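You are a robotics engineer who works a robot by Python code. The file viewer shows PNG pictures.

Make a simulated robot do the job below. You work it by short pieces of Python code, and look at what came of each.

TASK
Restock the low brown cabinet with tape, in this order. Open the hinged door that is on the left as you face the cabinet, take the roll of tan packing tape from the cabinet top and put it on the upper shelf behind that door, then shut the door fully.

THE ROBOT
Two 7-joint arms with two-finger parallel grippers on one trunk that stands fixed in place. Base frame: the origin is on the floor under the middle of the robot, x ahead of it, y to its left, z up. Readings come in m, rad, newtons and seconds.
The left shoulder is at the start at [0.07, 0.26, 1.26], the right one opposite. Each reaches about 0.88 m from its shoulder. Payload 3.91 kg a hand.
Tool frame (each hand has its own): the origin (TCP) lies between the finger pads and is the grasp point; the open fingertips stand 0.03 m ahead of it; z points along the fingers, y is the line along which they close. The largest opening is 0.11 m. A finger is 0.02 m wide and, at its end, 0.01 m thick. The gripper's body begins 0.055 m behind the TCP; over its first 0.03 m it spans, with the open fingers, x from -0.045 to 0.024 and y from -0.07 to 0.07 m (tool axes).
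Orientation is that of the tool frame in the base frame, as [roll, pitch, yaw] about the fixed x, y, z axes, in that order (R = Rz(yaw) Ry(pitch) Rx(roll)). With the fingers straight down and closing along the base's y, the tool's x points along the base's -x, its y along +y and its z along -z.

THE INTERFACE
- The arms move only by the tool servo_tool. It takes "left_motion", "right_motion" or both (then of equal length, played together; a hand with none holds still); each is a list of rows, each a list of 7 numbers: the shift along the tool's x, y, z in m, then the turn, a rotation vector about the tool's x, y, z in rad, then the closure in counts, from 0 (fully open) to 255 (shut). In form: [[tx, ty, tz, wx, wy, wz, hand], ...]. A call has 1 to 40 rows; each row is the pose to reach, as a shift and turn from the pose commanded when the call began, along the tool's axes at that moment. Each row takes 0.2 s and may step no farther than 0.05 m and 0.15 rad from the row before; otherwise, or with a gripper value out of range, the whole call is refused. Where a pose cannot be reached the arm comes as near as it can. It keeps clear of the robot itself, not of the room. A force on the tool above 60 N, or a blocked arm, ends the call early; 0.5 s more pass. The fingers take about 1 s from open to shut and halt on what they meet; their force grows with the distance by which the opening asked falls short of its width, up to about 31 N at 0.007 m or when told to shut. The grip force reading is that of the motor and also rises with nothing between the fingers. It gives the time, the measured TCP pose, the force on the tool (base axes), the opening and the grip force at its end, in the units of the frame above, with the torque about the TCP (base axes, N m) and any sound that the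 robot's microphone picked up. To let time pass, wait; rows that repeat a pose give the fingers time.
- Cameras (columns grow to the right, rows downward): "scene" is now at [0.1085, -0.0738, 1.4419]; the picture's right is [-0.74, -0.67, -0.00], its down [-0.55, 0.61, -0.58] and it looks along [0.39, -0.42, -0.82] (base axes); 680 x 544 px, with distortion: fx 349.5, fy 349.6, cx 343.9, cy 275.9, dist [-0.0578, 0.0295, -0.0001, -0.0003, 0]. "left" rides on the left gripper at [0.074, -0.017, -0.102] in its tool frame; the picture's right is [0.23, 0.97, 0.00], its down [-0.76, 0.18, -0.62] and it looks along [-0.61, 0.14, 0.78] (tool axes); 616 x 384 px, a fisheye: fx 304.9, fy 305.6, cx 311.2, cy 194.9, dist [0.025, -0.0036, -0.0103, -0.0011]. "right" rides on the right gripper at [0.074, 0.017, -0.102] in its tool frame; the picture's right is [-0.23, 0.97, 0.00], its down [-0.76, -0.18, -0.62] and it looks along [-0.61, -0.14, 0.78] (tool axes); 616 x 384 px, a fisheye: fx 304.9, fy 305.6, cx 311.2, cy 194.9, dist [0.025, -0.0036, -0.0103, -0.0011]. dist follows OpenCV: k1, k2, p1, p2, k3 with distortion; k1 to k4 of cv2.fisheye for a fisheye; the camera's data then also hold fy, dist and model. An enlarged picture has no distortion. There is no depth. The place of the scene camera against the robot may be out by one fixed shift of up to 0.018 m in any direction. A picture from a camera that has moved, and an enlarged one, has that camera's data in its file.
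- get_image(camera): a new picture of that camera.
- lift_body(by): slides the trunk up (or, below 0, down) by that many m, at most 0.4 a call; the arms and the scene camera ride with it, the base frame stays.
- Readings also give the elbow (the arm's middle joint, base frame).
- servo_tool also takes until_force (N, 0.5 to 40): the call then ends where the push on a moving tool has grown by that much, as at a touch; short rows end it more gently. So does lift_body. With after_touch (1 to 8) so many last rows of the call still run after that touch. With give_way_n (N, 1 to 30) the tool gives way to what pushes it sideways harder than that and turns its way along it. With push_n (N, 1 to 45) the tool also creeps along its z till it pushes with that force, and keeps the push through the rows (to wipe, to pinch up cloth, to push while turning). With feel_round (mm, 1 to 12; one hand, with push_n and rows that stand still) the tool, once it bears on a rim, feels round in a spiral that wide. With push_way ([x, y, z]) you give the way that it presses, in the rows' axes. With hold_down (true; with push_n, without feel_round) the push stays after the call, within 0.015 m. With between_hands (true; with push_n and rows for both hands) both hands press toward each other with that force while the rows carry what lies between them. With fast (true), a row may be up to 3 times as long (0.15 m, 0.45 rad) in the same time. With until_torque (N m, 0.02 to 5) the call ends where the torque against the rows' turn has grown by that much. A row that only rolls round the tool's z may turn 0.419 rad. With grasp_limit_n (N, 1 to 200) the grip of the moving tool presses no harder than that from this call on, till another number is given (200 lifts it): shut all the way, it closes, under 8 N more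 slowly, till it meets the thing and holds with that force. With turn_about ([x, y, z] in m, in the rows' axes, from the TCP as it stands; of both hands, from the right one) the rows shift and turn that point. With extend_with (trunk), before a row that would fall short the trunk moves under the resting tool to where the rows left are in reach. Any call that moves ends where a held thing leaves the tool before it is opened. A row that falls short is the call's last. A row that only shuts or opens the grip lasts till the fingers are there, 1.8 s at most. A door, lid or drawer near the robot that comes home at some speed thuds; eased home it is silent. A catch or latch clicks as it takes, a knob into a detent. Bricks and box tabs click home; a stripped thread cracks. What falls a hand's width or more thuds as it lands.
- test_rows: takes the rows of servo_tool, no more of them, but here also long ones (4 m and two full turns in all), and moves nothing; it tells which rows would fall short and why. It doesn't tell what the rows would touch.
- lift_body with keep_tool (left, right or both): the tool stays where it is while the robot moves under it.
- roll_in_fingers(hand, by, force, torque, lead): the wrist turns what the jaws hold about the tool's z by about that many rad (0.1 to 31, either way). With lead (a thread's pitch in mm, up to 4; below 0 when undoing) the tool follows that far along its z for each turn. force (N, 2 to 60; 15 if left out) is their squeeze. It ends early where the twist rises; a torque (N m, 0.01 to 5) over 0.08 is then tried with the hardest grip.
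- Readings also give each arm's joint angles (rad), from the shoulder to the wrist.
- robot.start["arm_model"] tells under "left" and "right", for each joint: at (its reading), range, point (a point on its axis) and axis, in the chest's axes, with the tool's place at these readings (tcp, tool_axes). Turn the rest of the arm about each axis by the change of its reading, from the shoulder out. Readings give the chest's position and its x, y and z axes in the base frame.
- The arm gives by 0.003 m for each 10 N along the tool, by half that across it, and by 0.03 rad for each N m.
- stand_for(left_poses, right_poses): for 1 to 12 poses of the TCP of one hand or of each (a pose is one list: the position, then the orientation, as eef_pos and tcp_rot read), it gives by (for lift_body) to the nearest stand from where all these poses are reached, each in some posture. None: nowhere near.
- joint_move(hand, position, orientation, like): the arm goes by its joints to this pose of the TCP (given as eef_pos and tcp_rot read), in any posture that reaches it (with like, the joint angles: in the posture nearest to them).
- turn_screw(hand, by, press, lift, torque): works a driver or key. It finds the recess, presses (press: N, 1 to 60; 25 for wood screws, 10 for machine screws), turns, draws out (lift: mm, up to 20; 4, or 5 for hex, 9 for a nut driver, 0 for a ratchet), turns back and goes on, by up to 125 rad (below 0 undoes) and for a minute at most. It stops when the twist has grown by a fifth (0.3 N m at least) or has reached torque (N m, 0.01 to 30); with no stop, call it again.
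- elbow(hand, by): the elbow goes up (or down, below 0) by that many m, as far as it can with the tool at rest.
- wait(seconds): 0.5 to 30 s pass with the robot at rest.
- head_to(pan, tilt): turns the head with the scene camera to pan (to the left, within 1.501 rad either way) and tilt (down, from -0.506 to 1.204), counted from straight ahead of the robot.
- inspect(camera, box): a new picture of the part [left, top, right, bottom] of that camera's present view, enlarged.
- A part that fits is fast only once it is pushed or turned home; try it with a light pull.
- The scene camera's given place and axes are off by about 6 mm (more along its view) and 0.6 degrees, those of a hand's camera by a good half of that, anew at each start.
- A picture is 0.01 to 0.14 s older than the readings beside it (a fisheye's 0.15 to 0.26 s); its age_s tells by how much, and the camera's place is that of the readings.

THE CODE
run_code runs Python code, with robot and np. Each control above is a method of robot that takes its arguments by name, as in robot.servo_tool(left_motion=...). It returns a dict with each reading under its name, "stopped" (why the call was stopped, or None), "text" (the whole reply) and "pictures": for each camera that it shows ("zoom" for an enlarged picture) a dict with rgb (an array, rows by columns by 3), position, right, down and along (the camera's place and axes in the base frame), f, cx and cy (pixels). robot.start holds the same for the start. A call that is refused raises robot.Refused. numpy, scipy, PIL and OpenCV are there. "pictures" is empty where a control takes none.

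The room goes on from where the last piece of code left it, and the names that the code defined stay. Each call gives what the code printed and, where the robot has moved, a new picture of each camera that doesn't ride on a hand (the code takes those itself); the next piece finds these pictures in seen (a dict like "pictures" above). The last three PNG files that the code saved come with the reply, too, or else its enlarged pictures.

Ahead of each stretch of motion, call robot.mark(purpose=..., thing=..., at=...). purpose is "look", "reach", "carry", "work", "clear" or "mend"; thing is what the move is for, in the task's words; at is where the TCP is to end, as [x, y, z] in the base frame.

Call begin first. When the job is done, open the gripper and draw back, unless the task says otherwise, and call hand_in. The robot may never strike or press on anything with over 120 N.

Request:
begin()

```text
The code runs in /workdir/runs/start0.
time: 0.0
left_eef_pos: [0.4549, -0.0518, 1.0322]
left_tcp_rot: [3.139, 0.0, 3.141]
left_force: [0.3, 0.1, -0.1]
left_torque: [0.02, 0.03, 0.02]
left_grip_width: 0.1096
left_gripper_force: 0.0
left_joint angles: [1.937, -0.138, -1.944, 1.667, -1.108, 0.319, -2.899]
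left_elbow: [0.418, 0.1803, 1.3837]
right_eef_pos: [0.4212, -0.4727, 1.0251]
right_tcp_rot: [-3.141, -0.001, -3.141]
right_force: [0.3, 0.5, 0.3]
right_torque: [-0.01, 0.02, 0.01]
right_grip_width: 0.1103
right_gripper_force: 0.1
right_joint angles: [-0.717, 2.176, 0.379, 2.04, -0.997, 0.206, 2.429]
right_elbow: [0.2402, -0.5666, 1.4128]
trunk travel left (down, up): [-0.77, 0.17]
chest position: [-0.0004, -0.0083, 1.2611]
chest axes: [[1.0, 0.0004, -0.0001], [-0.0004, 1.0, 0.0068], [0.0001, -0.0068, 1.0]]
head pan, tilt: [-0.833, 0.949]
at 0 s; pictures: scene
```

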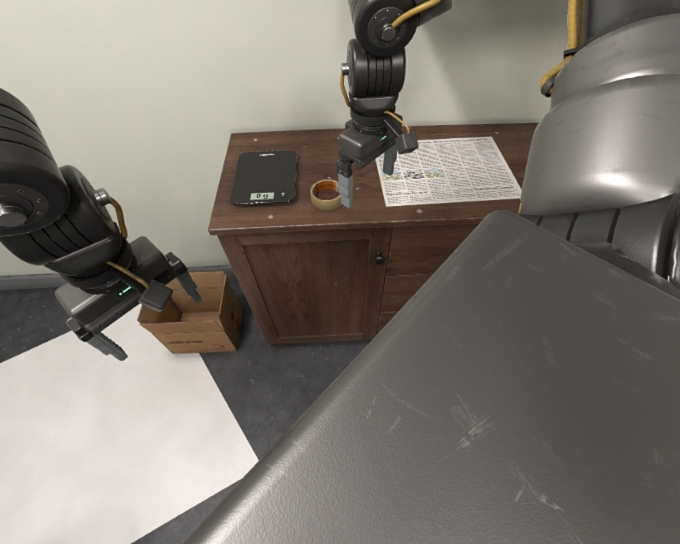

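```python
print(robot.start.keys())
print(robot.start['text'])
import json
print(robot.start['arm_model'])
p=robot.start['pictures']['scene']
print({k:v for k,v in p.items() if k!='rgb'})
from PIL import Image
r=robot.inspect(camera='scene',box=[190,110,450,360]); 
Image.fromarray(r['pictures']['zoom']['rgb']).save('z1.png')
print({k:v for k,v in r['pictures']['zoom'].items() if k!='rgb'})
for c in ['left','right']:
    r=robot.get_image(camera=c); Image.fromarray(r['pictures'][c]['rgb']).save(c+'.png')
    print({k:v for k,v in r['pictures'][c].items() if k!='rgb'})
```

```text
dict_keys(['stopped', 'text', 'time', 'left_eef_pos', 'left_tcp_rot', 'left_force', 'left_torque', 'left_grip_width', 'left_gripper_force', 'left_joint angles', 'left_elbow', 'right_eef_pos', 'right_tcp_rot', 'right_force', 'right_torque', 'right_grip_width', 'right_gripper_force', 'right_joint angles', 'right_elbow', 'trunk travel left (down, up)', 'chest position', 'chest axes', 'head pan, tilt', 'pictures', 'arm_model'])
time: 0.0
left_eef_pos: [0.4549, -0.0518, 1.0322]
left_tcp_rot: [3.139, 0.0, 3.141]
left_force: [0.3, 0.1, -0.1]
left_torque: [0.02, 0.03, 0.02]
left_grip_width: 0.1096
left_gripper_force: 0.0
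left_joint angles: [1.937, -0.138, -1.944, 1.667, -1.108, 0.319, -2.899]
left_elbow: [0.418, 0.1803, 1.3837]
right_eef_pos: [0.4212, -0.4727, 1.0251]
right_tcp_rot: [-3.141, -0.001, -3.141]
right_force: [0.3, 0.5, 0.3]
right_torque: [-0.01, 0.02, 0.01]
right_grip_width: 0.1103
right_gripper_force: 0.1
right_joint angles: [-0.717, 2.176, 0.379, 2.04, -0.997, 0.206, 2.429]
right_elbow: [0.2402, -0.5666, 1.4128]
trunk travel left (down, up): [-0.77, 0.17]
chest position: [-0.0004, -0.0083, 1.2611]
chest axes: [[1.0, 0.0004, -0.0001], [-0.0004, 1.0, 0.0068], [0.0001, -0.0068, 1.0]]
head pan, tilt: [-0.833, 0.949]
{'left': {'at': [1.93697, -0.13771, -1.94342, 1.66766, -1.10828, 0.32009, -2.89899], 'range': [[-1.15192, 2.96706], [-0.40143, 2.56563], [-2.56563, 2.56563], [0.03491, 2.51327], [-1.46608, 1.46608], [-2.00713, 2.00713], [-3.00197, 3.00197]], 'point': [[0.0699, 0.1964, -0.002], [0.0699, 0.2687, -0.0025], [0.1748, 0.2534, 0.0379], [0.4202, 0.189, 0.1203], [0.4305, -0.0286, 0.0345], [0.4542, -0.0353, -0.039], [0.4542, -0.036, -0.094]], 'axis': [[0.0, -1.0, 0.0068], [-0.3581, 0.0064, 0.9337], [-0.9249, 0.1348, -0.3556], [0.3802, 0.3549, -0.8541], [-0.9216, 0.2236, -0.3173], [0.2398, 0.9707, -0.0124], [0.0002, 0.0128, 0.9999]], 'slides': [False, False, False, False, False, False, False], 'tcp': [0.4542, -0.0378, -0.229], 'tool_axes': [[-1.0, -0.0004, 0.0002], [-0.0004, 0.9999, -0.0128], [-0.0002, -0.0128, -0.9999]]}, 'right': {'at': [-0.7182, 2.17643, 0.37909, 2.04081, -0.99658, 0.20682, 2.43037], 'range': [[-1.15192, 2.96706], [-0.40143, 2.56563], [-2.56563, 2.56563], [0.03491, 2.51327], [-1.46608, 1.46608], [-2.00713, 2.00713], [-3.00197, 3.00197]], 'point': [[0.0699, -0.1792, 0.0005], [0.0699, -0.2515, 0.001], [0.1124, -0.3445, 0.0503], [0.2395, -0.5551, 0.1535], [0.4093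, -0.4457, 0.0351], [0.4213, -0.457, -0.0406], [0.4214, -0.4577, -0.0956]], 'axis': [[0.0, -1.0, 0.0068], [-0.7531, 0.0045, 0.6579], [0.3745, -0.8192, 0.4343], [0.2238, 0.5344, 0.815], [0.7414, -0.6361, 0.2135], [0.6527, 0.7575, -0.0096], [0.0002, -0.0128, -0.9999]], 'slides': [False, False, False, False, False, False, False], 'tcp': [0.4214, -0.4594, -0.2306], 'tool_axes': [[-1.0, -0.0001, -0.0002], [-0.0001, 0.9999, -0.0128], [0.0002, -0.0128, -0.9999]]}}
{'position': array([ 0.1085, -0.0738,  1.4419]), 'right': array([-0.739 , -0.6737, -0.0045]), 'down': array([-0.5481,  0.6051, -0.5775]), 'along': array([ 0.3917, -0.4243, -0.8164]), 'f': 349.5, 'cx': 343.9, 'cy': 275.9, 'fy': 349.6, 'dist': array([-0.0578,  0.0295, -0.0001, -0.0003,  0.    ]), 'model': 'radial', 'age_s': 0.037}
{'position': array([ 0.1085, -0.0738,  1.4419]), 'right': array([-0.739 , -0.6737, -0.0045]), 'down': array([-0.5481,  0.6051, -0.5775]), 'along': array([ 0.3917, -0.4243, -0.8164]), 'f': 749.7, 'cx': 392.5, 'cy': 362.5, 'age_s': 0.037}
{'position': array([ 0.3786, -0.0692,  1.1335]), 'right': array([-2.289e-01,  9.735e-01,  8.000e-04]), 'down': array([0.7609, 0.1785, 0.6238]), 'along': array([ 0.6071,  0.1434, -0.7816]), 'f': 304.9, 'cx': 311.2, 'cy': 194.9, 'fy': 305.6, 'dist': array([ 0.025 , -0.0036, -0.0103, -0.0011]), 'model': 'fisheye', 'age_s': 0.23}
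{'position': array([ 0.3487, -0.4557,  1.1269]), 'right': array([0.227 , 0.9738, 0.0017]), 'down': array([ 0.7627, -0.1789,  0.6215]), 'along': array([ 0.6056, -0.1397, -0.7834]), 'f': 304.9, 'cx': 311.2, 'cy': 194.9, 'fy': 305.6, 'dist': array([ 0.025 , -0.0036, -0.0103, -0.0011]), 'model': 'fisheye', 'age_s': 0.187}
at 0 s; pictures: z1.png, left.png, right.png
```

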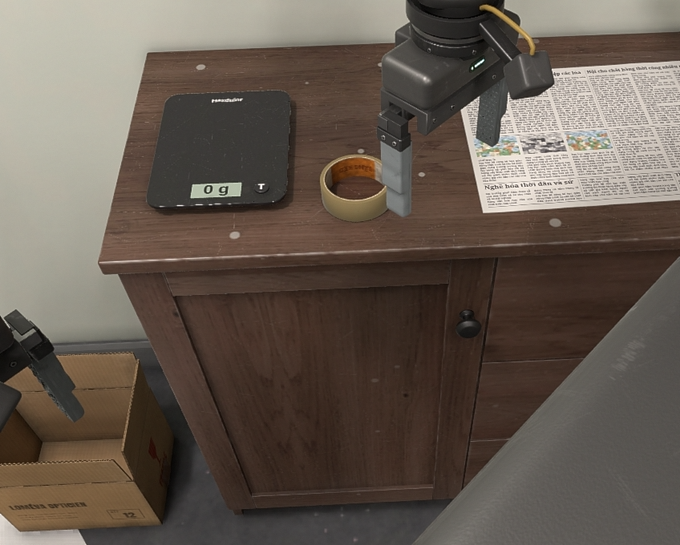

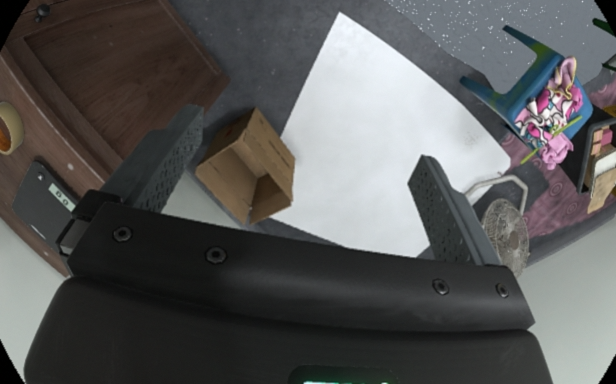

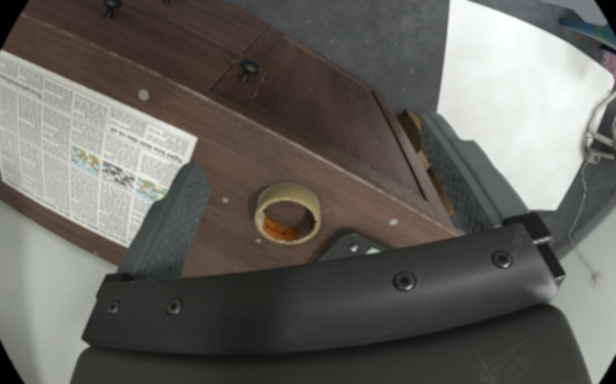

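```python
import cv2
from scipy.spatial.transform import Rotation as Rot
from PIL import Image, ImageDraw
np.set_printoptions(precision=4,suppress=True)
def ray(p,u,v):
    fx=p['f']; fy=p.get('fy',fx)
    K=np.array([[fx,0,p['cx']],[0,fy,p['cy']],[0,0,1]],float)
    pt=np.array([[[u,v]]],float)
    if p.get('model')=='fisheye': x,y=cv2.fisheye.undistortPoints(pt,K,np.array(p['dist'],float)).ravel()
    elif 'dist' in p: x,y=cv2.undistortPoints(pt,K,np.array(p['dist'],float)).ravel()
    else: x,y=(u-p['cx'])/fx,(v-p['cy'])/fy
    d=x*np.array(p['right'])+y*np.array(p['down'])+np.array(p['along'])
    return np.array(p['position']),d/np.linalg.norm(d)
def proj(p,X):
    X=np.array(X,float)-np.array(p['position'])
    c=np.array([X@p['right'],X@p['down'],X@p['along']])
    fx=p['f']; fy=p.get('fy',fx)
    K=np.array([[fx,0,p['cx']],[0,fy,p['cy']],[0,0,1]],float)
    if p.get('model')=='fisheye':
        return cv2.fisheye.projectPoints(c.reshape(1,1,3),np.zeros(3),np.zeros(3),K,np.array(p['dist'],float))[0].ravel()
    d=np.array(p.get('dist',np.zeros(5)),float)
    return cv2.projectPoints(c.reshape(1,1,3),np.zeros(3),np.zeros(3),K,d)[0].ravel()
def tri(*rs):
    A=np.zeros((3,3));b=np.zeros(3)
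    for o,d in rs:
        M=np.eye(3)-np.outer(d,d);A+=M;b+=M@o
    X=np.linalg.solve(A,b)
    return X,[round(float(np.linalg.norm(np.cross(X-o,d))),4) for o,d in rs]
def onz(r,z):
    o,d=r; return o+d*(z-o[2])/d[2]
def zoom(cam,box,name):
    p=robot.inspect(camera=cam,box=box)['pictures']['zoom']; Image.fromarray(p['rgb']).save(name+'.png'); print(name,p['rgb'].shape); return p
S0=robot.start['pictures']['scene']
zs=zoom('scene',[200,130,420,306],'zs')
zr=zoom('right',[190,30,480,260],'zr')
zl=zoom('left',[0,0,300,240],'zl')
```

```text
zs (545, 680, 3)
zr (616, 616, 3)
zl (616, 616, 3)
at 0 s; pictures: zs.png, zr.png, zl.png
```

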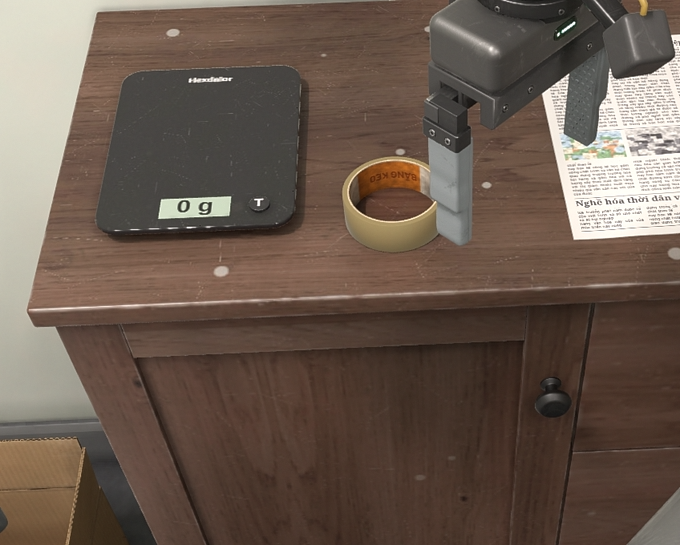

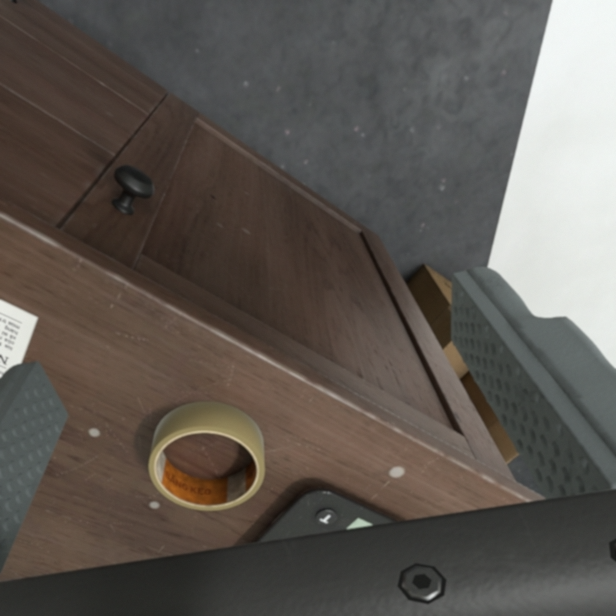

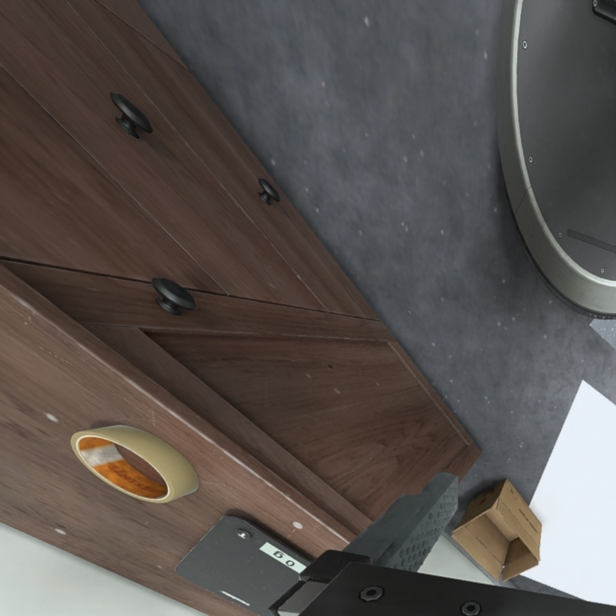

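```python
pts={'spot':[(zs,221,271),(zr,396,472),(zl,297.5,525)],
'T':[(zs,258.5,202),(zr,326,517),(zl,244,534)],
'spot2':[(zs,486,185),(zr,94,432.5),(zl,51,417.5)],
'spot3':[(zs,400,151.5),(zr,154,505)],
'knob':[(zs,553,403),(zr,133,181),(zl,174,293)],
'knobbase':[(zs,551,384),(zr,123,205),(zl,169,306)],
'tapetop':[(zs,391,189),(zr,206,467),(zl,121,467)],
'dot':[(zs,464,443),(zr,213,197),(zl,330,366)],
}
for k,v in pts.items():
    print(k,*tri(*[ray(*a) for a in v]))
    if len(v)==3: print('   hands',*tri(*[ray(*a) for a in v[1:]]), ' s+r',*tri(*[ray(*a) for a in v[:2]]))
```

```text
spot [ 0.6758 -0.4082  0.8018] [0.0084, 0.0037, 0.0082]
   hands [ 0.6773 -0.4047  0.7978] [0.0044, 0.0044]  s+r [ 0.6636 -0.4079  0.8189] [0.0011, 0.0011]
T [ 0.6959 -0.4724  0.821 ] [0.009, 0.0041, 0.0087]
   hands [ 0.6962 -0.4688  0.8175] [0.0049, 0.0049]  s+r [ 0.6808 -0.4689  0.8403] [0.0022, 0.0022]
spot2 [ 0.5826 -0.64    0.7971] [0.009, 0.0043, 0.0084]
   hands [ 0.5811 -0.6358  0.7947] [0.0048, 0.0048]  s+r [ 0.5574 -0.6144  0.8381] [0.0012, 0.0012]
spot3 [ 0.6483 -0.604   0.8284] [0.0024, 0.0024]
knob [ 0.4419 -0.5773  0.657 ] [0.0118, 0.0029, 0.0097]
   hands [ 0.4415 -0.5766  0.6463] [0.003, 0.003]  s+r [ 0.4338 -0.5657  0.6938] [0.0015, 0.0015]
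knobbase [ 0.4581 -0.5933  0.6561] [0.0124, 0.0036, 0.0098]
   hands [ 0.4579 -0.592   0.646 ] [0.0031, 0.0031]  s+r [ 0.4474 -0.5787  0.6977] [0.0018, 0.0018]
tapetop [ 0.6099 -0.5515  0.8323] [0.0096, 0.0027, 0.0088]
   hands [ 0.608  -0.5487  0.8287] [0.0043, 0.0043]  s+r [ 0.5978 -0.5436  0.8525] [0.0039, 0.0039]
dot [ 0.5155 -0.5306  0.5182] [0.0441, 0.0099, 0.04]
   hands [ 0.5232 -0.5403  0.4351] [0.0034, 0.0034]  s+r [ 0.4806 -0.5125  0.6398] [0.0071, 0.0071]
at 0 s; pictures: none, as the robot has not moved
```

```python
def Rm(e): return Rot.from_euler('xyz',e).as_matrix()
st=robot.start
za=zoom('scene',[320,130,430,218],'za')
zb=zoom('scene',[60,250,220,378],'zb')
def drawpts(p,P,name,col='red'):
    im=Image.fromarray(p['rgb']).copy();d=ImageDraw.Draw(im)
    for X in P:
        u,v=proj(p,X); d.ellipse([u-2,v-2,u+2,v+2],outline=col)
    im.save(name+'.png')
def tips(h,s):
    R=Rm(s[h+'_tcp_rot']);t=np.array(s[h+'_eef_pos']);w=s[h+'_grip_width']/2
    return [t+R@np.array([x,sg*(w+y),0.03]) for sg in(-1,1) for y in (0,0.01) for x in(-.01,.01)]
drawpts(za,tips('right',st),'za');drawpts(zb,tips('left',st),'zb')
```

```text
za (545, 680, 3)
zb (545, 680, 3)
at 0 s; pictures: za.png, zb.png
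```

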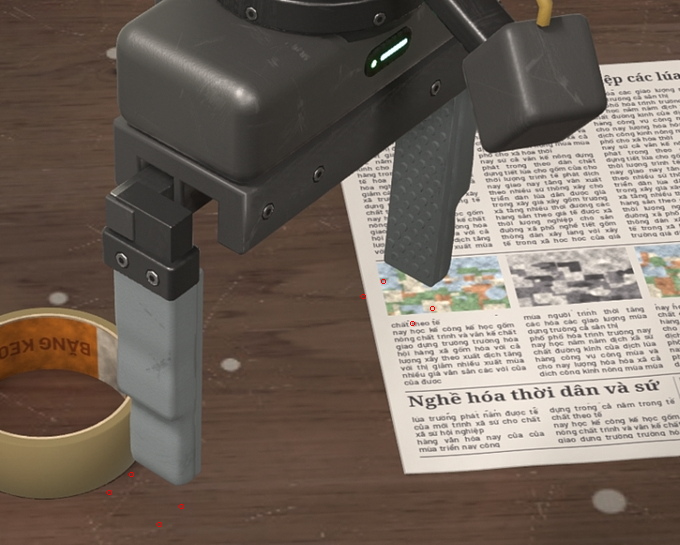

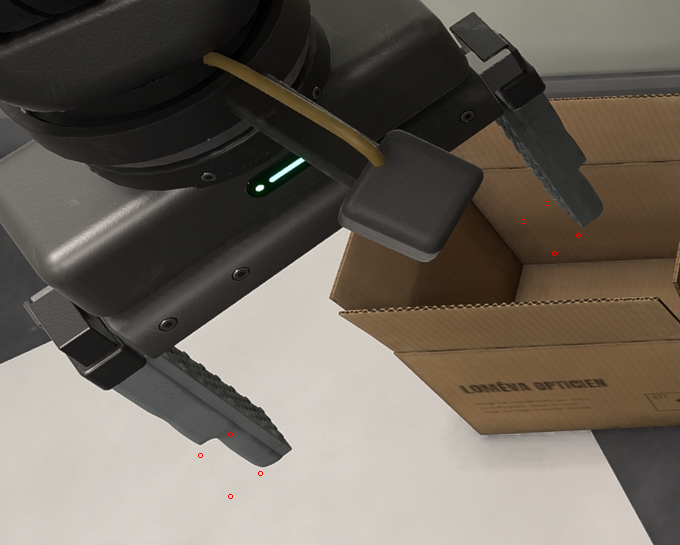

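```python
from scipy.optimize import least_squares
for X in tips('right',st): print(X,proj(za,X))
for X in tips('left',st): print(X,proj(zb,X))
def nearest(p,P,uv): return min(P,key=lambda X:np.linalg.norm(proj(p,X)-uv))
known=[]
for pr,ac in [((109,493),(130,458)),((159,524),(181,488)),((181,507),(202,471)),((363,296),(384,261)),((412,323),(432,288)),((432,308),(452,273))]:
    known.append((za,nearest(za,tips('right',st),pr),ac))
for pr,ac in [((260,473),(293,449)),((230,496),(265,470)),((578,235),(605,210)),((554,253),(583,229))]:
    known.append((zb,nearest(zb,tips('left',st),pr),ac))
def corr(p,c):
    q=dict(p); B=np.array([p['right'],p['down'],p['along']]).T
    B2=B@Rot.from_rotvec(c[3:]).as_matrix()
    q['position']=np.array(p['position'])+B@c[:3]; q['right'],q['down'],q['along']=B2.T
    return q
camid={id(zs):0,id(za):0,id(zb):0,id(zr):1,id(zl):2}
names=[k for k in pts if k!='dot']
def res(x):
    C=x[:18].reshape(3,6);P=x[18:].reshape(-1,3);r=[]
    r+=list(C[0,:3]/0.012)+list(C[0,3:]/0.008)+list(C[1:,:3].ravel()/0.003)+list(C[1:,3:].ravel()/0.005)
    for p,X,uv in known: r+=list((proj(corr(p,C[0]),X)-uv)/3)
    for k,X in zip(names,P):
        for p,u,v in pts[k]: r+=list((proj(corr(p,C[camid[id(p)]]),X)-(u,v))/(1.0 if k[0] in 'sT' else 2.5))
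    return np.array(r)
x0=np.r_[np.zeros(18),np.ravel([tri(*[ray(*a) for a in pts[k]])[0] for k in names])]
s=least_squares(res,x0);C=s.x[:18].reshape(3,6);print(C,s.cost)
for k,X in zip(names,s.x[18:].reshape(-1,3)):print(k,X)
print(s.fun.round(1))
print('scene shift base',corr(zs,C[0])['position']-zs['position'])
```

```text
[ 0.4312 -0.5279  0.9951] [363.9149 296.1195]
[ 0.4112 -0.5279  0.9951] [412.9164 323.5435]
[ 0.4312 -0.5379  0.9951] [383.3819 281.116 ]
[ 0.4112 -0.5379  0.9951] [432.3025 308.1961]
[ 0.4311 -0.4176  0.9951] [131.9994 474.8596]
[ 0.4111 -0.4176  0.9951] [181.7518 506.551 ]
[ 0.4311 -0.4076  0.9951] [109.2785 492.3709]
[ 0.4111 -0.4076  0.9951] [159.0833 524.4971]
[ 0.4649 -0.1065  1.0021] [523.2274 221.077 ]
[ 0.4449 -0.1065  1.0021] [554.5953 253.7208]
[ 0.4649 -0.1165  1.002 ] [547.2985 203.5544]
[ 0.4449 -0.1165  1.002 ] [578.7744 235.655 ]
[0.4649 0.0031 1.0023] [230.5424 434.1369]
[0.4449 0.0031 1.0023] [260.0998 473.7564]
[0.4649 0.0131 1.0024] [200.8887 455.7234]
[0.4449 0.0131 1.0024] [230.2114 496.0879]
[[-0.0071  0.007  -0.003  -0.0061 -0.0008  0.0078]
 [ 0.0015 -0.0021  0.002   0.0023  0.0018  0.    ]
 [-0.0013  0.0027 -0.0011 -0.0013 -0.0027 -0.0046]] 7.251406338805047
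spot [ 0.6747 -0.4033  0.8021]
T [ 0.6938 -0.4668  0.8222]
spot2 [ 0.5782 -0.6293  0.8022]
spot3 [ 0.6657 -0.6108  0.803 ]
knob [ 0.4411 -0.5705  0.6592]
knobbase [ 0.4572 -0.586   0.6586]
tapetop [ 0.6068 -0.5442  0.835 ]
[-0.6  0.6 -0.3 -0.8 -0.1  1.   0.5 -0.7  0.7 -0.4  0.9 -0.4  0.5  0.4
  0.  -0.3 -0.5 -0.9  0.5 -0.1  0.2  0.3  0.7  0.  -0.6  0.1 -0.2 -0.
 -0.5 -0.1  0.3 -0.5 -0.1 -0.1 -0.1  0.4 -0.7  0.1 -0.1 -0.4  0.  -0.3
  0.1 -0.2 -0.2  0.5 -0.2  0.1 -0.3  0.3 -0.  -0.4  0.  -0.4  0.   0.1
 -0.1 -0.2  0.  -0.2  0.2  0.3  0.1  0.3 -0.1 -0.1 -0.2  0.5 -0.1  0.4
 -0.2 -0.2  1.5  0.6  0.5  0.8  0.3  0.5]
scene shift base [ 0.0003  0.0103 -0.0015]
at 0 s; pictures: none, as the robot has not moved
```

```python
CS,CR,CL=C
czs,czr,czl,cS0=corr(zs,CS),corr(zr,CR),corr(zl,CL),corr(S0,CS)
ZT=0.802
for n,a in dict(fl=(czs,28,307),f2=(czs,340,295),f3=(czs,678,281),bl=(czs,97,12),f4=(cS0,480,219),br=(cS0,535,123),bl2=(cS0,232,133), r1=(czr,0,212),r2=(czr,300,372),r3=(czr,530,497),l1=(czl,0,285),l2=(czl,330,540)).items():
    print(n,onz(ray(*a),ZT))
z1=zoom('scene',[200,215,320,311],'z1')
z2=zoom('scene',[350,225,420,281],'z2')
z3=zoom('scene',[230,270,400,406],'z3')
```

```text
fl [ 0.7614 -0.2721  0.802 ]
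f2 [ 0.5806 -0.4497  0.802 ]
f3 [ 0.3834 -0.645   0.802 ]
bl [ 1.0523 -0.5637  0.802 ]
f4 [ 0.2717 -0.7495  0.802 ]
br [ 0.3521 -1.2617  0.802 ]
bl2 [ 1.0512 -0.5667  0.802 ]
r1 [ 0.4108 -0.6164  0.802 ]
r2 [ 0.5601 -0.4643  0.802 ]
r3 [ 0.7317 -0.2924  0.802 ]
l1 [ 0.4534 -0.5711  0.802 ]
l2 [ 0.6942 -0.3639  0.802 ]
z1 (545, 680, 3)
z2 (545, 680, 3)
z3 (545, 680, 3)
at 0 s; pictures: z1.png, z2.png, z3.png
```

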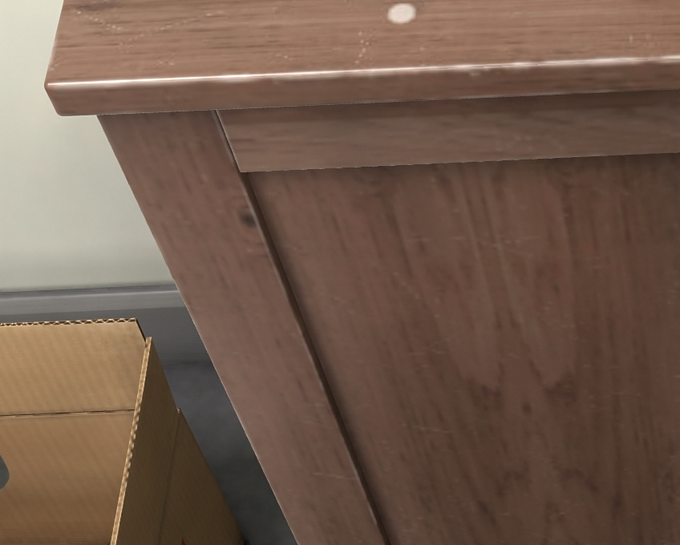

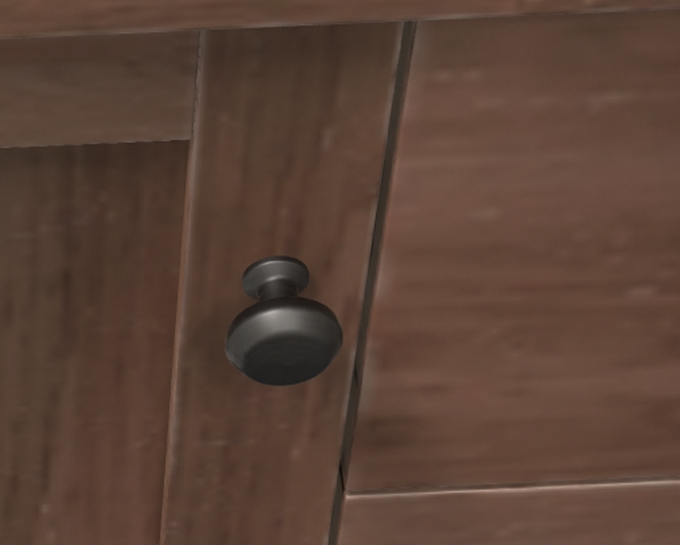

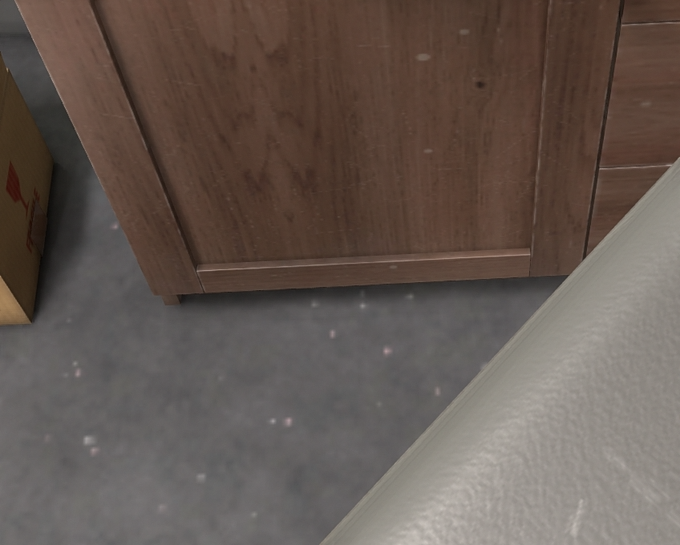

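```python
E=np.array([onz(ray(*a),ZT)[:2] for a in [(czs,28,307),(czs,340,295),(czs,678,281),(cS0,480,219),(czr,0,212),(czr,300,372),(czr,530,497),(czl,0,285)]])
d=np.linalg.svd(E-E.mean(0))[2][0]; d=d*np.sign(-d[0]); print(d,np.degrees(np.arctan2(d[1],d[0])))
U=np.r_[d,0]; Z=np.array([0,0,1.]); N=np.cross(Z,U); O=np.r_[E.mean(0),0]; O=O+U*((np.r_[E[0],0]-O)@U); print(O,U,N)
def cab(X): X=np.array(X)-O; return np.array([X@U,X@N,X[2]])
def W(a,b,z): return O+a*U+b*N+z*Z
def onb(r,b):
    o,d=r; return o+d*(b-(o-O)@N)/(d@N)
for k,X in zip(names,s.x[18:].reshape(-1,3)):print(k,cab(X))
cz1,cz2,cz3=corr(z1,CS),corr(z2,CS),corr(z3,CS)
B=0.016
for n,a in dict(left_top=(cz1,98,116),left2=(cz1,297,543),leftbot=(cz3,153,293),rightbot=(cz3,583,260),right=(cz2,403,22),right2=(cz2,330,543),kb=(cz2,276,276),kbl=(cz2,243,277),kbr=(cz2,309,275),drawer=(cz2,346,492)).items(): print(n,cab(onb(ray(*a),B)))
for n,a in dict(kl=(cz2,225,346),kr=(cz2,343,337),kc=(cz2,284,341)).items(): print(n,cab(onb(ray(*a),-0.007)))
print('drawer corner',[cab(x) if i==0 else x for i,x in enumerate(tri(ray(cz2,346,492),ray(czl,225,294),ray(czr,114,155)))])
print('panel corner BL',[cab(x) if i==0 else x for i,x in enumerate(tri(ray(cz3,197,270),ray(czl,473,443),ray(czr,362,231)))])
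print('panel corner BR',[cab(x) if i==0 else x for i,x in enumerate(tri(ray(cz3,530,254),ray(czl,393,341),ray(czr,197,117)))])
print('foot',cab(onz(ray(cz3,165,304),0)))
print('box',cab(onz(ray(cz3,30,322),0)),cab(onz(ray(cS0,172,353),0)))
for z in (0.05,0.15,0.25):
    print(z,[onz(ray(czl,*uv),z)[:2].round(3) for uv in [(505,0),(499,100),(505,190),(535,260),(575,303),(615,318)]])
zt=zoom('scene',[300,170,360,218],'zt')
zt2=zoom('right',[240,165,335,260],'zt2')
zk=zoom('right',[215,40,285,110],'zk')
```

```text
[-0.7113 -0.7029] -135.3387107509359
[ 0.7594 -0.2701  0.    ] [-0.7113 -0.7029  0.    ] [ 0.7029 -0.7113  0.    ]
spot [0.1539 0.0352 0.8021]
T [0.1849 0.0938 0.8222]
spot2 [0.3814 0.1281 0.8022]
spot3 [0.3061 0.1764 0.803 ]
knob [ 0.4375 -0.0101  0.6592]
knobbase [0.437  0.0123 0.6586]
tapetop [0.3012 0.0877 0.835 ]
left_top [0.0083 0.016  0.762 ]
left2 [0.0091 0.016  0.3585]
leftbot [0.0113 0.016  0.0772]
rightbot [0.4669 0.016  0.1091]
right [0.4645 0.016  0.7646]
right2 [0.4661 0.016  0.514 ]
kb [0.4379 0.016  0.6569]
kbl [0.4281 0.016  0.6571]
kbr [0.4477 0.016  0.6568]
drawer [0.4688 0.016  0.5432]
kl [ 0.4208 -0.007   0.6541]
kr [ 0.4552 -0.007   0.656 ]
kc [ 0.438  -0.007   0.6553]
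drawer corner [array([0.4677, 0.0142, 0.5458]), [0.0006, 0.0012, 0.0009]]
panel corner BL [array([0.0583, 0.0132, 0.1148]), [0.0102, 0.0103, 0.0011]]
panel corner BR [array([0.4085, 0.017 , 0.1093]), [0.0084, 0.0073, 0.002]]
foot [0.0084 0.0372 0.    ]
box [-0.1398  0.0233  0.    ] [-0.43    0.0249  0.    ]
0.05 [array([-0.119, -0.295]), array([-0.01 , -0.296]), array([ 0.108, -0.27 ]), array([ 0.207, -0.174]), array([ 0.265, -0.041]), array([0.268, 0.089])]
0.15 [array([-0.073, -0.275]), array([ 0.026, -0.276]), array([ 0.133, -0.251]), array([ 0.223, -0.165]), array([ 0.275, -0.044]), array([0.279, 0.074])]
0.25 [array([-0.027, -0.254]), array([ 0.062, -0.255]), array([ 0.158, -0.233]), array([ 0.239, -0.155]), array([ 0.286, -0.046]), array([0.289, 0.06 ])]
zt (545, 680, 3)
zt2 (616, 616, 3)
zk (616, 616, 3)
at 0 s; pictures: zt.png, zt2.png, zk.png
```

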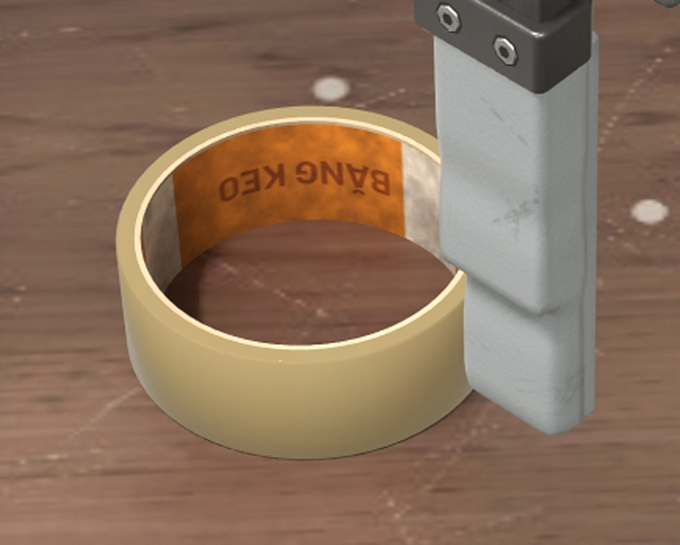

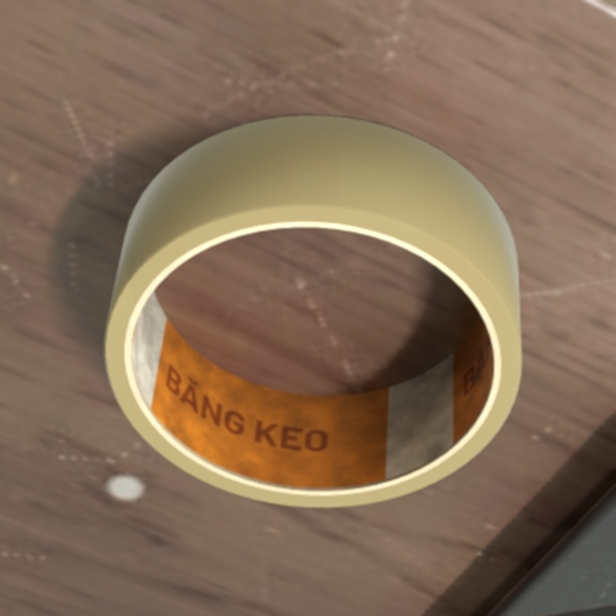

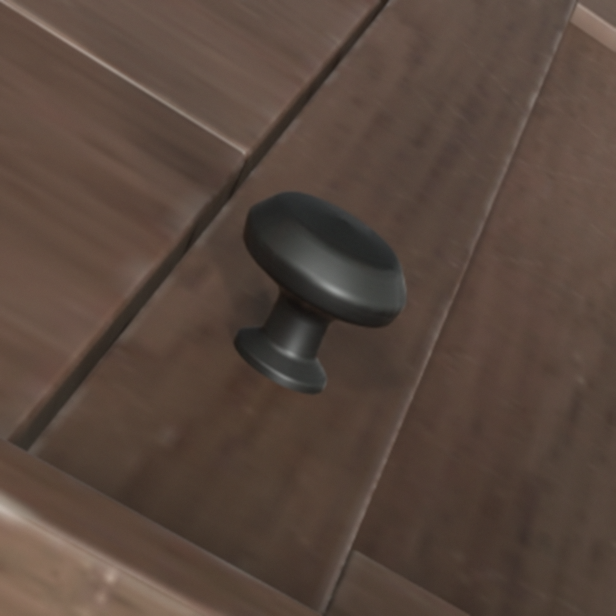

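```python
czt,czt2,czk=corr(zt,CS),corr(zt2,CR),corr(zk,CR)
print('knob',cab(tri(ray(cz2,284,341),ray(czk,325,260),ray(czl,174,293))[0]), cab(tri(ray(cz2,276,275),ray(czk,280,361),ray(czl,169,306))[0]))
top=[(czt,116,230),(czt,310,106),(czt,160,153),(czt,410,125),(czt,290,364),(czt,170,331),(czt,420,331),(czt2,105,350),(czt2,522,362),(czt2,320,508),(czt2,310,206),(czt2,170,462),(czt2,460,464)]
bot=[(czt,305,459),(czt,200,439),(czt,420,432),(czt2,325,115),(czt2,220,136),(czt2,440,146)]
def rt(x):
    return [np.linalg.norm(onz(ray(*a),x[3])[:2]-x[:2])-x[2] for a in top]+[np.linalg.norm(onz(ray(*a),x[4])[:2]-x[:2])-x[2] for a in bot]
t=least_squares(rt,[0.6,-0.54,0.04,0.84,0.8]);print(t.x,t.fun, cab(np.r_[t.x[:2],0]))
AM=st['arm_model']; CP0=np.array(st['chest position']); CA=np.array(st['chest axes']).T
def fk(h,q,dz=0):
    m=AM[h];R=np.eye(3);p=np.zeros(3);P=[];A=[]
    for i in range(7):
        pt=np.array(m['point'][i]);ax=np.array(m['axis'][i]);ax=ax/np.linalg.norm(ax)
        P.append(R@pt+p);A.append(R@ax)
        Ri=cv2.Rodrigues(ax*(q[i]-m['at'][i]))[0]
        p=R@(pt-Ri@pt)+p;R=R@Ri
    t=R@np.array(m['tcp'])+p;Rt=R@np.array(m['tool_axes']).T
    c=CP0+[0,0,dz]
    return CA@t+c,CA@Rt,np.array(P)@CA.T+c,np.array(A)@CA.T
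print(fk('right',st['right_joint angles'])[:3])
def ik(h,t,R,q0,dz=0,it=60,cen=0.15):
    rg=np.array(AM[h]['range']);q=np.array(q0,float);mid=rg.mean(1);half=(rg[:,1]-rg[:,0])/2
    for k in range(it):
        p,Rt,P,A=fk(h,q,dz)
        e=np.r_[t-p,0.3*cv2.Rodrigues(R@Rt.T)[0].ravel()]
        J=np.vstack([np.cross(A,p-P).T,0.3*A.T])
        Jp=J.T@np.linalg.inv(J@J.T+1e-4*np.eye(6))
        n=(q-mid)/half
        dq=Jp@e+((np.eye(7)-Jp@J)@(-cen*n**5/half*3) if k<it-8 else 0)
        m=np.abs(dq).max(); dq*=min(1,0.3/max(m,1e-9))
        q=np.clip(q+dq,rg[:,0]+.02,rg[:,1]-.02)
    return q,np.linalg.norm(e),np.minimum(q-rg[:,0],rg[:,1]-q).min()
print(robot.test_rows(right_motion=[[0,0,-0.02,0,0,0,0]]))
```

```text
knob [ 0.4371 -0.0105  0.6597] [0.437  0.0131 0.659 ]
[ 0.6119 -0.5463  0.0432  0.8308  0.8011] [-0.001  -0.0003 -0.0004  0.0003  0.0006  0.0002  0.0003  0.      0.0004
  0.0007 -0.0008  0.0006 -0.0004 -0.0001  0.0002  0.0007 -0.0004 -0.0011
  0.0004] [0.2991 0.0928 0.    ]
(array([ 0.4216, -0.4664,  1.0277]), array([[-1.    , -0.0008,  0.002 ],
       [-0.0008,  1.    , -0.0067],
       [-0.002 , -0.0067, -1.    ]]), array([[ 0.0696, -0.1875,  1.2604],
       [ 0.0696, -0.2598,  1.2604],
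       [ 0.1121, -0.3531,  1.3091],
       [ 0.2391, -0.5644,  1.4109],
       [ 0.4091, -0.4543,  1.2935],
       [ 0.4212, -0.4651,  1.2177],
       [ 0.4214, -0.4655,  1.1627]]))
{'stopped': None, 'text': 'every row is in reach', 'every row is in reach': '', 'pictures': {}}
at 0 s; pictures: scene
```

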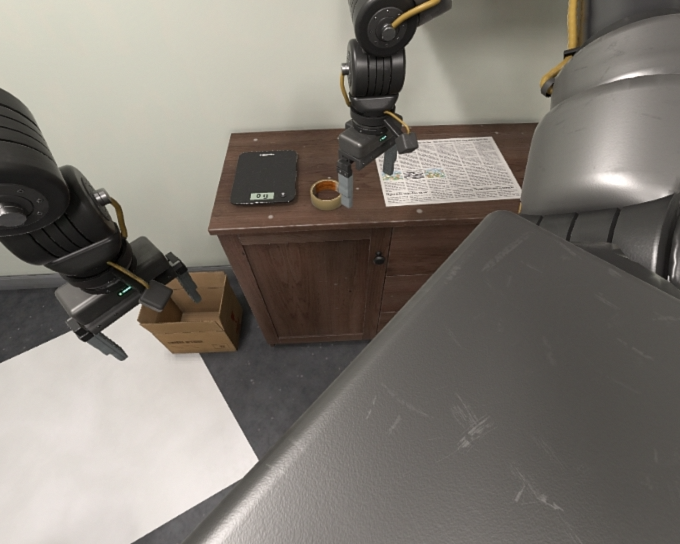

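```python
KN=W(0.437,-0.0105,0.659); HG=W(0.012,0.022,0)
def Rz(a): return Rot.from_euler('z',a).as_matrix()
def knobpose(phi,psi,th,side=1,back=0.012):
    phi,psi,th=np.radians([phi,psi,th])
    rad=np.cos(psi)*Z+np.sin(psi)*U
    z=np.cos(phi)*N-np.sin(phi)*rad; x=side*(np.sin(phi)*N+np.cos(phi)*rad)
    R=np.array([x,np.cross(z,x),z]).T; t=KN-back*z
    return HG+Rz(-th)@(t-HG),Rz(-th)@R
from scipy.spatial.transform import Slerp
def interp(p0,p1,n):
    sl=Slerp([0,1],Rot.from_matrix([p0[1],p1[1]]))
    return [(p0[0]+(p1[0]-p0[0])*f,sl(f).as_matrix()) for f in np.arange(1,n+1)/n]
q0=np.array(st['right_joint angles'])
import time;t0=time.time()
for dz in (-0.15,-0.3):
  for phi,psi in [(0,0),(25,0),(45,0),(45,25),(45,50),(30,50),(45,75),(30,90)]:
    q=q0.copy();p0=fk('right',q,dz)[:2]
    for p in interp(p0,knobpose(phi,psi,0),6): q,e,m=ik('right',*p,q,dz,it=20)
    out=[]
    for th in range(0,91,15):
        q,e,m=ik('right',*knobpose(phi,psi,th),q,dz,it=30); out.append('%.2f%s'%(m,'!' if e>0.003 else ' '))
        if th==0: qa=q.copy()
    print(dz,phi,psi,' '.join(out),qa.round(2),q.round(2))
print(time.time()-t0)
```

```text
-0.15 0 0 0.02! 0.02! 0.02! 0.02! 0.02! 0.02! 0.02! [-1.13  2.13  0.91  1.8  -1.45 -1.92  2.4 ] [-1.13  2.55  1.16  1.78  0.3  -1.99 -1.06]
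-0.15 25 0 0.02! 0.02! 0.02! 0.02! 0.02! 0.02! 0.02! [-1.13  2.33  0.09  2.01 -0.01 -1.61 -0.05] [-1.13  2.55  1.26  2.07  0.69 -1.99 -0.53]
-0.15 45 0 0.02! 0.02! 0.02! 0.02! 0.02! 0.02! 0.02! [-1.13  2.32  0.09  1.95 -0.26 -1.05  0.08] [-1.13  2.55  0.84  1.49 -1.04  0.67  2.52]
-0.15 45 25 0.02! 0.04! 0.02! 0.02! 0.02! 0.02! 0.02! [-1.13  2.06 -0.07  1.94  0.91 -0.88 -0.66] [ 1.27 -0.38  2.55  0.63  0.2   1.58 -2.77]
-0.15 45 50 0.02! 0.02! 0.02! 0.02! 0.02! 0.02! 0.02! [-1.13  1.87  0.03  1.93  1.45 -0.48 -0.82] [-1.13  2.55  1.08  2.15  0.69 -1.99  0.33]
-0.15 30 50 0.02! 0.02! 0.02! 0.02! 0.02! 0.02! 0.02! [-1.13  2.47 -0.07  1.99 -0.82 -1.99  1.83] [-1.13  2.55  1.14  2.05  0.56 -1.99  0.16]
-0.15 45 75 0.02! 0.02! 0.02! 0.02! 0.02! 0.02! 0.02! [-1.13  1.85  0.19  1.9   1.45 -0.24 -0.72] [-1.13  2.55  0.92  1.86 -1.45  0.06  2.98]
-0.15 30 90 0.02! 0.02! 0.02! 0.02! 0.02! 0.02! 0.02! [-1.13  2.48 -0.14  1.86 -0.51 -1.99  2.41] [-1.13  2.55  1.06  1.95  0.37 -1.99  0.61]
-0.3 0 0 0.02! 0.02! 0.02! 0.02! 0.02! 0.02! 0.02! [-1.13  2.55 -0.04  2.03 -1.45 -0.7   2.98] [-1.13  2.55  0.27  1.38 -0.29  1.66  2.84]
-0.3 25 0 0.02! 0.02! 0.02! 0.02! 0.02! 0.02! 0.02! [-1.13  2.55 -0.05  2.19 -1.45 -1.31  2.52] [-1.13  2.55  0.63  1.4  -1.06  1.26  2.39]
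-0.3 45 0 0.22  0.02! 0.02! 0.02! 0.02! 0.02! 0.02! [-0.93  2.12  0.18  2.17 -0.8  -0.92  0.12] [-1.13  2.55  0.92  1.48 -1.21  0.88  2.43]
-0.3 45 25 0.34  0.02! 0.02! 0.02! 0.02! 0.02! 0.02! [-0.09  1.7  -0.63  2.17 -0.06 -0.82 -0.58] [ 0.98 -0.38 -0.83  0.69  0.04 -1.99  0.02]
-0.3 45 50 0.43  0.03  0.02! 0.02! 0.02! 0.02! 0.02! [-0.1   1.68 -0.95  2.08  0.66 -0.5  -0.67] [ 1.48 -0.38  1.96  1.79  1.28  1.72 -1.63]
-0.3 30 50 0.02! 0.02! 0.02! 0.02! 0.02! 0.02! 0.02! [-1.13  2.44 -0.08  2.16 -1.24 -1.89  2.02] [-1.13  2.55  1.27  1.97  0.42 -1.99 -0.16]
-0.3 45 75 0.57  0.17  0.02! 0.10  0.02! 0.02! 0.02! [-0.43  0.52  0.72  1.94 -0.57 -0.12 -1.01] [ 1.6  -0.38  2.55  1.11  0.82  1.92 -1.52]
-0.3 30 90 0.02! 0.02! 0.02! 0.02! 0.02! 0.02! 0.02! [-1.13  2.42 -0.14  2.04 -0.82 -1.99  2.43] [-1.13  2.55  1.16  1.91  0.29 -1.99  0.34]
0.8726565837860107
at 0 s; pictures: none, as the robot has not moved
```

```python
rng=np.random.default_rng(0)
RG={h:np.array(AM[h]['range']) for h in AM}
def sols(h,p,dz,n=20):
    out=[]
    for i in range(n):
        q,e,m=ik(h,*p,rng.uniform(RG[h][:,0]*.8,RG[h][:,1]*.8),dz,it=50)
        if e<0.002 and all(np.abs(q-o[0]).max()>0.3 for o in out): out.append((q,m))
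    return sorted(out,key=lambda o:-o[1])
t0=time.time()
for dz in (-0.15,-0.3):
 for side in (1,-1):
  for phi,psi in [(0,0),(25,0),(45,0),(45,25),(45,50),(30,50),(45,75),(30,90),(45,-30)]:
    best=None
    for qa,m in sols('right',knobpose(phi,psi,0,side),dz):
        q=qa.copy();out=[];sc=0
        for th in range(0,91,10):
            q2,e,m=ik('right',*knobpose(phi,psi,th,side),q,dz,it=25)
            if e>0.003 or np.abs(q2-q).max()>0.7: break
            q=q2;out.append(round(m,2))
        sc=len(out)+min(out+[9]) if out else 0
        if best is None or sc>best[0]: best=(sc,[float(o) for o in out],qa,q)
    if best: print(dz,side,phi,psi,best[1],best[2].round(2),best[3].round(2))
    else: print(dz,side,phi,psi,None)
print(time.time()-t0)
```

```text
-0.15 1 0 0 [0.35, 0.09] [-0.19  0.34 -0.12  1.49  0.92 -0.06 -2.7 ] [-0.21  0.14 -0.13  1.59  1.12 -0.   -2.91]
-0.15 1 25 0 [0.07, 0.05, 0.14, 0.02] [ 0.04 -0.2   0.82  1.82  0.05 -0.56  2.96] [-0.14 -0.38 -0.05  1.89  1.35 -0.1   2.87]
-0.15 1 45 0 [0.19, 0.26, 0.08] [ 0.25 -0.2   0.9   1.87  0.34 -1.05  2.55] [ 0.01 -0.32  0.29  2.09  1.28 -0.73  2.41]
-0.15 1 45 25 [0.67, 0.48] [ 0.64  1.36 -1.69  1.84  0.41 -0.75 -0.89] [ 0.29  1.22 -1.44  2.03  0.87 -1.09 -1.29]
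-0.15 1 45 50 [0.81, 0.53, 0.42, 0.37, 0.19] [-0.08  1.27 -0.97  1.69  0.65 -0.33 -0.83] [-0.41 -0.21 -0.39  2.06  1.2  -0.23 -2.41]
-0.15 1 30 50 [0.73, 0.61, 0.51, 0.29, 0.05] [-0.42  0.74 -0.13  1.72  0.46 -0.32 -1.41] [-0.32 -0.35 -0.32  1.86  1.3   0.06 -2.38]
-0.15 1 45 75 [0.79, 0.63, 0.49, 0.47, 0.3, 0.04] [-0.37  0.47  0.46  1.51 -0.36  0.21 -1.29] [-0.37 -0.36 -0.47  1.69  1.26  0.29 -1.83]
-0.15 1 30 90 [0.77, 0.65, 0.57, 0.34, 0.1] [-0.34  0.7  -0.28  1.44  0.72  0.17 -0.73] [-0.35 -0.3  -0.29  1.64  1.2   0.42 -1.52]
-0.15 1 45 -30 [0.31, 0.12] [ 0.22 -0.09  0.45  1.7   1.07 -0.68  2.02] [ 0.23 -0.28  0.47  1.81  1.23 -0.48  1.93]
-0.15 -1 0 0 [0.63, 0.43, 0.22, 0.02] [-0.2   0.21  0.08  1.52  0.73  0.02  0.32] [-0.13 -0.38  0.02  1.53  1.3   0.42  0.06]
-0.15 -1 25 0 [0.72, 0.47, 0.21, 0.02] [-0.24  0.46 -0.07  1.79  0.74 -0.71  0.4 ] [-0.14 -0.38 -0.05  1.89  1.35 -0.1  -0.28]
-0.15 -1 45 0 [0.64, 0.47, 0.18] [-0.04  1.12 -0.51  1.87 -0.24 -1.15  1.89] [ 0.19  0.96 -0.98  2.13  0.03 -1.83  2.1 ]
-0.15 -1 45 25 [0.67, 0.48] [ 0.37  1.35 -1.36  1.84  0.36 -0.74  2.2 ] [ 0.12  1.2  -1.21  2.04  0.82 -1.07  1.8 ]
-0.15 -1 45 50 [0.81, 0.55, 0.4, 0.37, 0.18] [-0.36  0.47  0.52  1.71 -0.47 -0.28  1.62] [-0.42 -0.22 -0.38  2.06  1.19 -0.22  0.73]
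-0.15 -1 30 50 [0.74, 0.61, 0.51, 0.28, 0.05] [-0.41  0.8  -0.21  1.72  0.52 -0.34  1.77] [-0.32 -0.35 -0.31  1.86  1.29  0.06  0.76]
-0.15 -1 45 75 [0.8, 0.55, 0.43, 0.44, 0.29, 0.04] [-0.34  0.43  0.54  1.5  -0.46  0.19  1.79] [-0.37 -0.36 -0.46  1.69  1.26  0.29  1.31]
-0.15 -1 30 90 [0.67, 0.7, 0.56, 0.34, 0.1] [-0.33  0.72 -0.33  1.44  0.76  0.16  2.44] [-0.35 -0.3  -0.29  1.64  1.2   0.42  1.62]
-0.15 -1 45 -30 [0.33, 0.12] [ 0.21 -0.08  0.43  1.7   1.09 -0.7  -1.11] [ 0.23 -0.28  0.46  1.81  1.24 -0.48 -1.21]
-0.3 1 0 0 [] [ 0.09 -0.28  0.92  2.05 -0.14 -0.34  2.95] [ 0.09 -0.28  0.92  2.05 -0.14 -0.34  2.95]
-0.3 1 25 0 [0.22, 0.15, 0.02] [ 0.04  0.02  0.5   2.2   0.55 -1.06  2.77] [ 0.07 -0.38  0.12  2.44  1.33 -0.43  2.09]
-0.3 1 45 0 [0.24, 0.14] [ 0.01  0.39  0.4   2.18  0.21 -1.62 -2.85] [-0.1   0.48  0.28  2.37 -0.26 -1.85 -2.07]
-0.3 1 45 25 [0.35] [-0.47  1.08  0.45  2.16 -0.82 -0.86 -0.79] [-0.45  1.06  0.46  2.16 -0.84 -0.86 -0.79]
-0.3 1 45 50 [0.43, 0.15] [-0.17  1.69 -0.9   2.08  0.67 -0.5  -0.67] [-0.16  1.48 -0.99  2.37  1.11 -0.83 -1.22]
-0.3 1 30 50 [0.38, 0.15] [-0.2   0.26  0.81  2.13 -0.66 -0.7  -1.53] [-0.3   0.02  0.61  2.36 -0.14 -0.87 -1.92]
-0.3 1 45 75 [0.58, 0.29, 0.09] [-0.35  0.46  0.81  1.94 -0.71 -0.14 -1.05] [-0.54 -0.02  0.49  2.42 -0.11 -0.52 -1.48]
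-0.3 1 30 90 [0.54, 0.32, 0.18, 0.17, 0.13] [-0.59  0.83  0.06  1.97  0.56 -0.17 -0.81] [-0.39 -0.28 -0.52  2.22  1.22  0.29 -2.09]
-0.3 1 45 -30 [0.12, 0.03] [ 1.66 -0.28  2.29  2.1  -0.04 -0.5   0.82] [ 1.75 -0.37  2.54  2.22 -0.26 -0.34  1.06]
-0.3 -1 0 0 [0.48, 0.35, 0.22, 0.03] [-0.24  0.33  0.08  2.03  0.81 -0.4   0.07] [-0.16 -0.37 -0.22  2.12  1.31  0.31 -0.52]
-0.3 -1 25 0 [0.32, 0.15, 0.02] [-0.09  0.32  0.19  2.19  0.9  -1.08 -0.24] [ 0.07 -0.38  0.12  2.44  1.33 -0.43 -1.06]
-0.3 -1 45 0 [0.33, 0.14] [ 0.19  0.14  0.77  2.18 -0.51 -1.63  0.5 ] [-0.04  0.32  0.44  2.37 -0.48 -1.84  1.05]
-0.3 -1 45 25 [0.35] [-0.4   1.01  0.48  2.16 -0.91 -0.87  2.33] [-0.41  1.02  0.48  2.16 -0.91 -0.86  2.33]
-0.3 -1 45 50 [0.44, 0.15] [-0.45  0.7   0.68  2.08 -0.7  -0.51  2.11] [-0.44  0.44  0.68  2.36 -0.7  -0.84  2.07]
-0.3 -1 30 50 [0.38, 0.15] [-0.29  0.36  0.7   2.14 -0.5  -0.69  1.65] [-0.32  0.06  0.56  2.36 -0.07 -0.87  1.21]
-0.3 -1 45 75 [0.58, 0.29, 0.09] [-0.26  0.39  0.9   1.93 -0.87 -0.17  2.04] [-0.54 -0.03  0.5   2.42 -0.14 -0.52  1.66]
-0.3 -1 30 90 [0.54, 0.31, 0.19, 0.17, 0.13] [-0.54  0.61  0.3   1.98  0.24 -0.14  2.23] [-0.39 -0.28 -0.52  2.22  1.22  0.29  1.05]
-0.3 -1 45 -30 [0.1] [ 0.18  1.06 -0.5   2.1   0.35 -1.9   0.74] [ 0.17  1.05 -0.47  2.1   0.32 -1.9   0.75]
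8.284552812576294
at 0 s; pictures: none, as the robot has not moved
```

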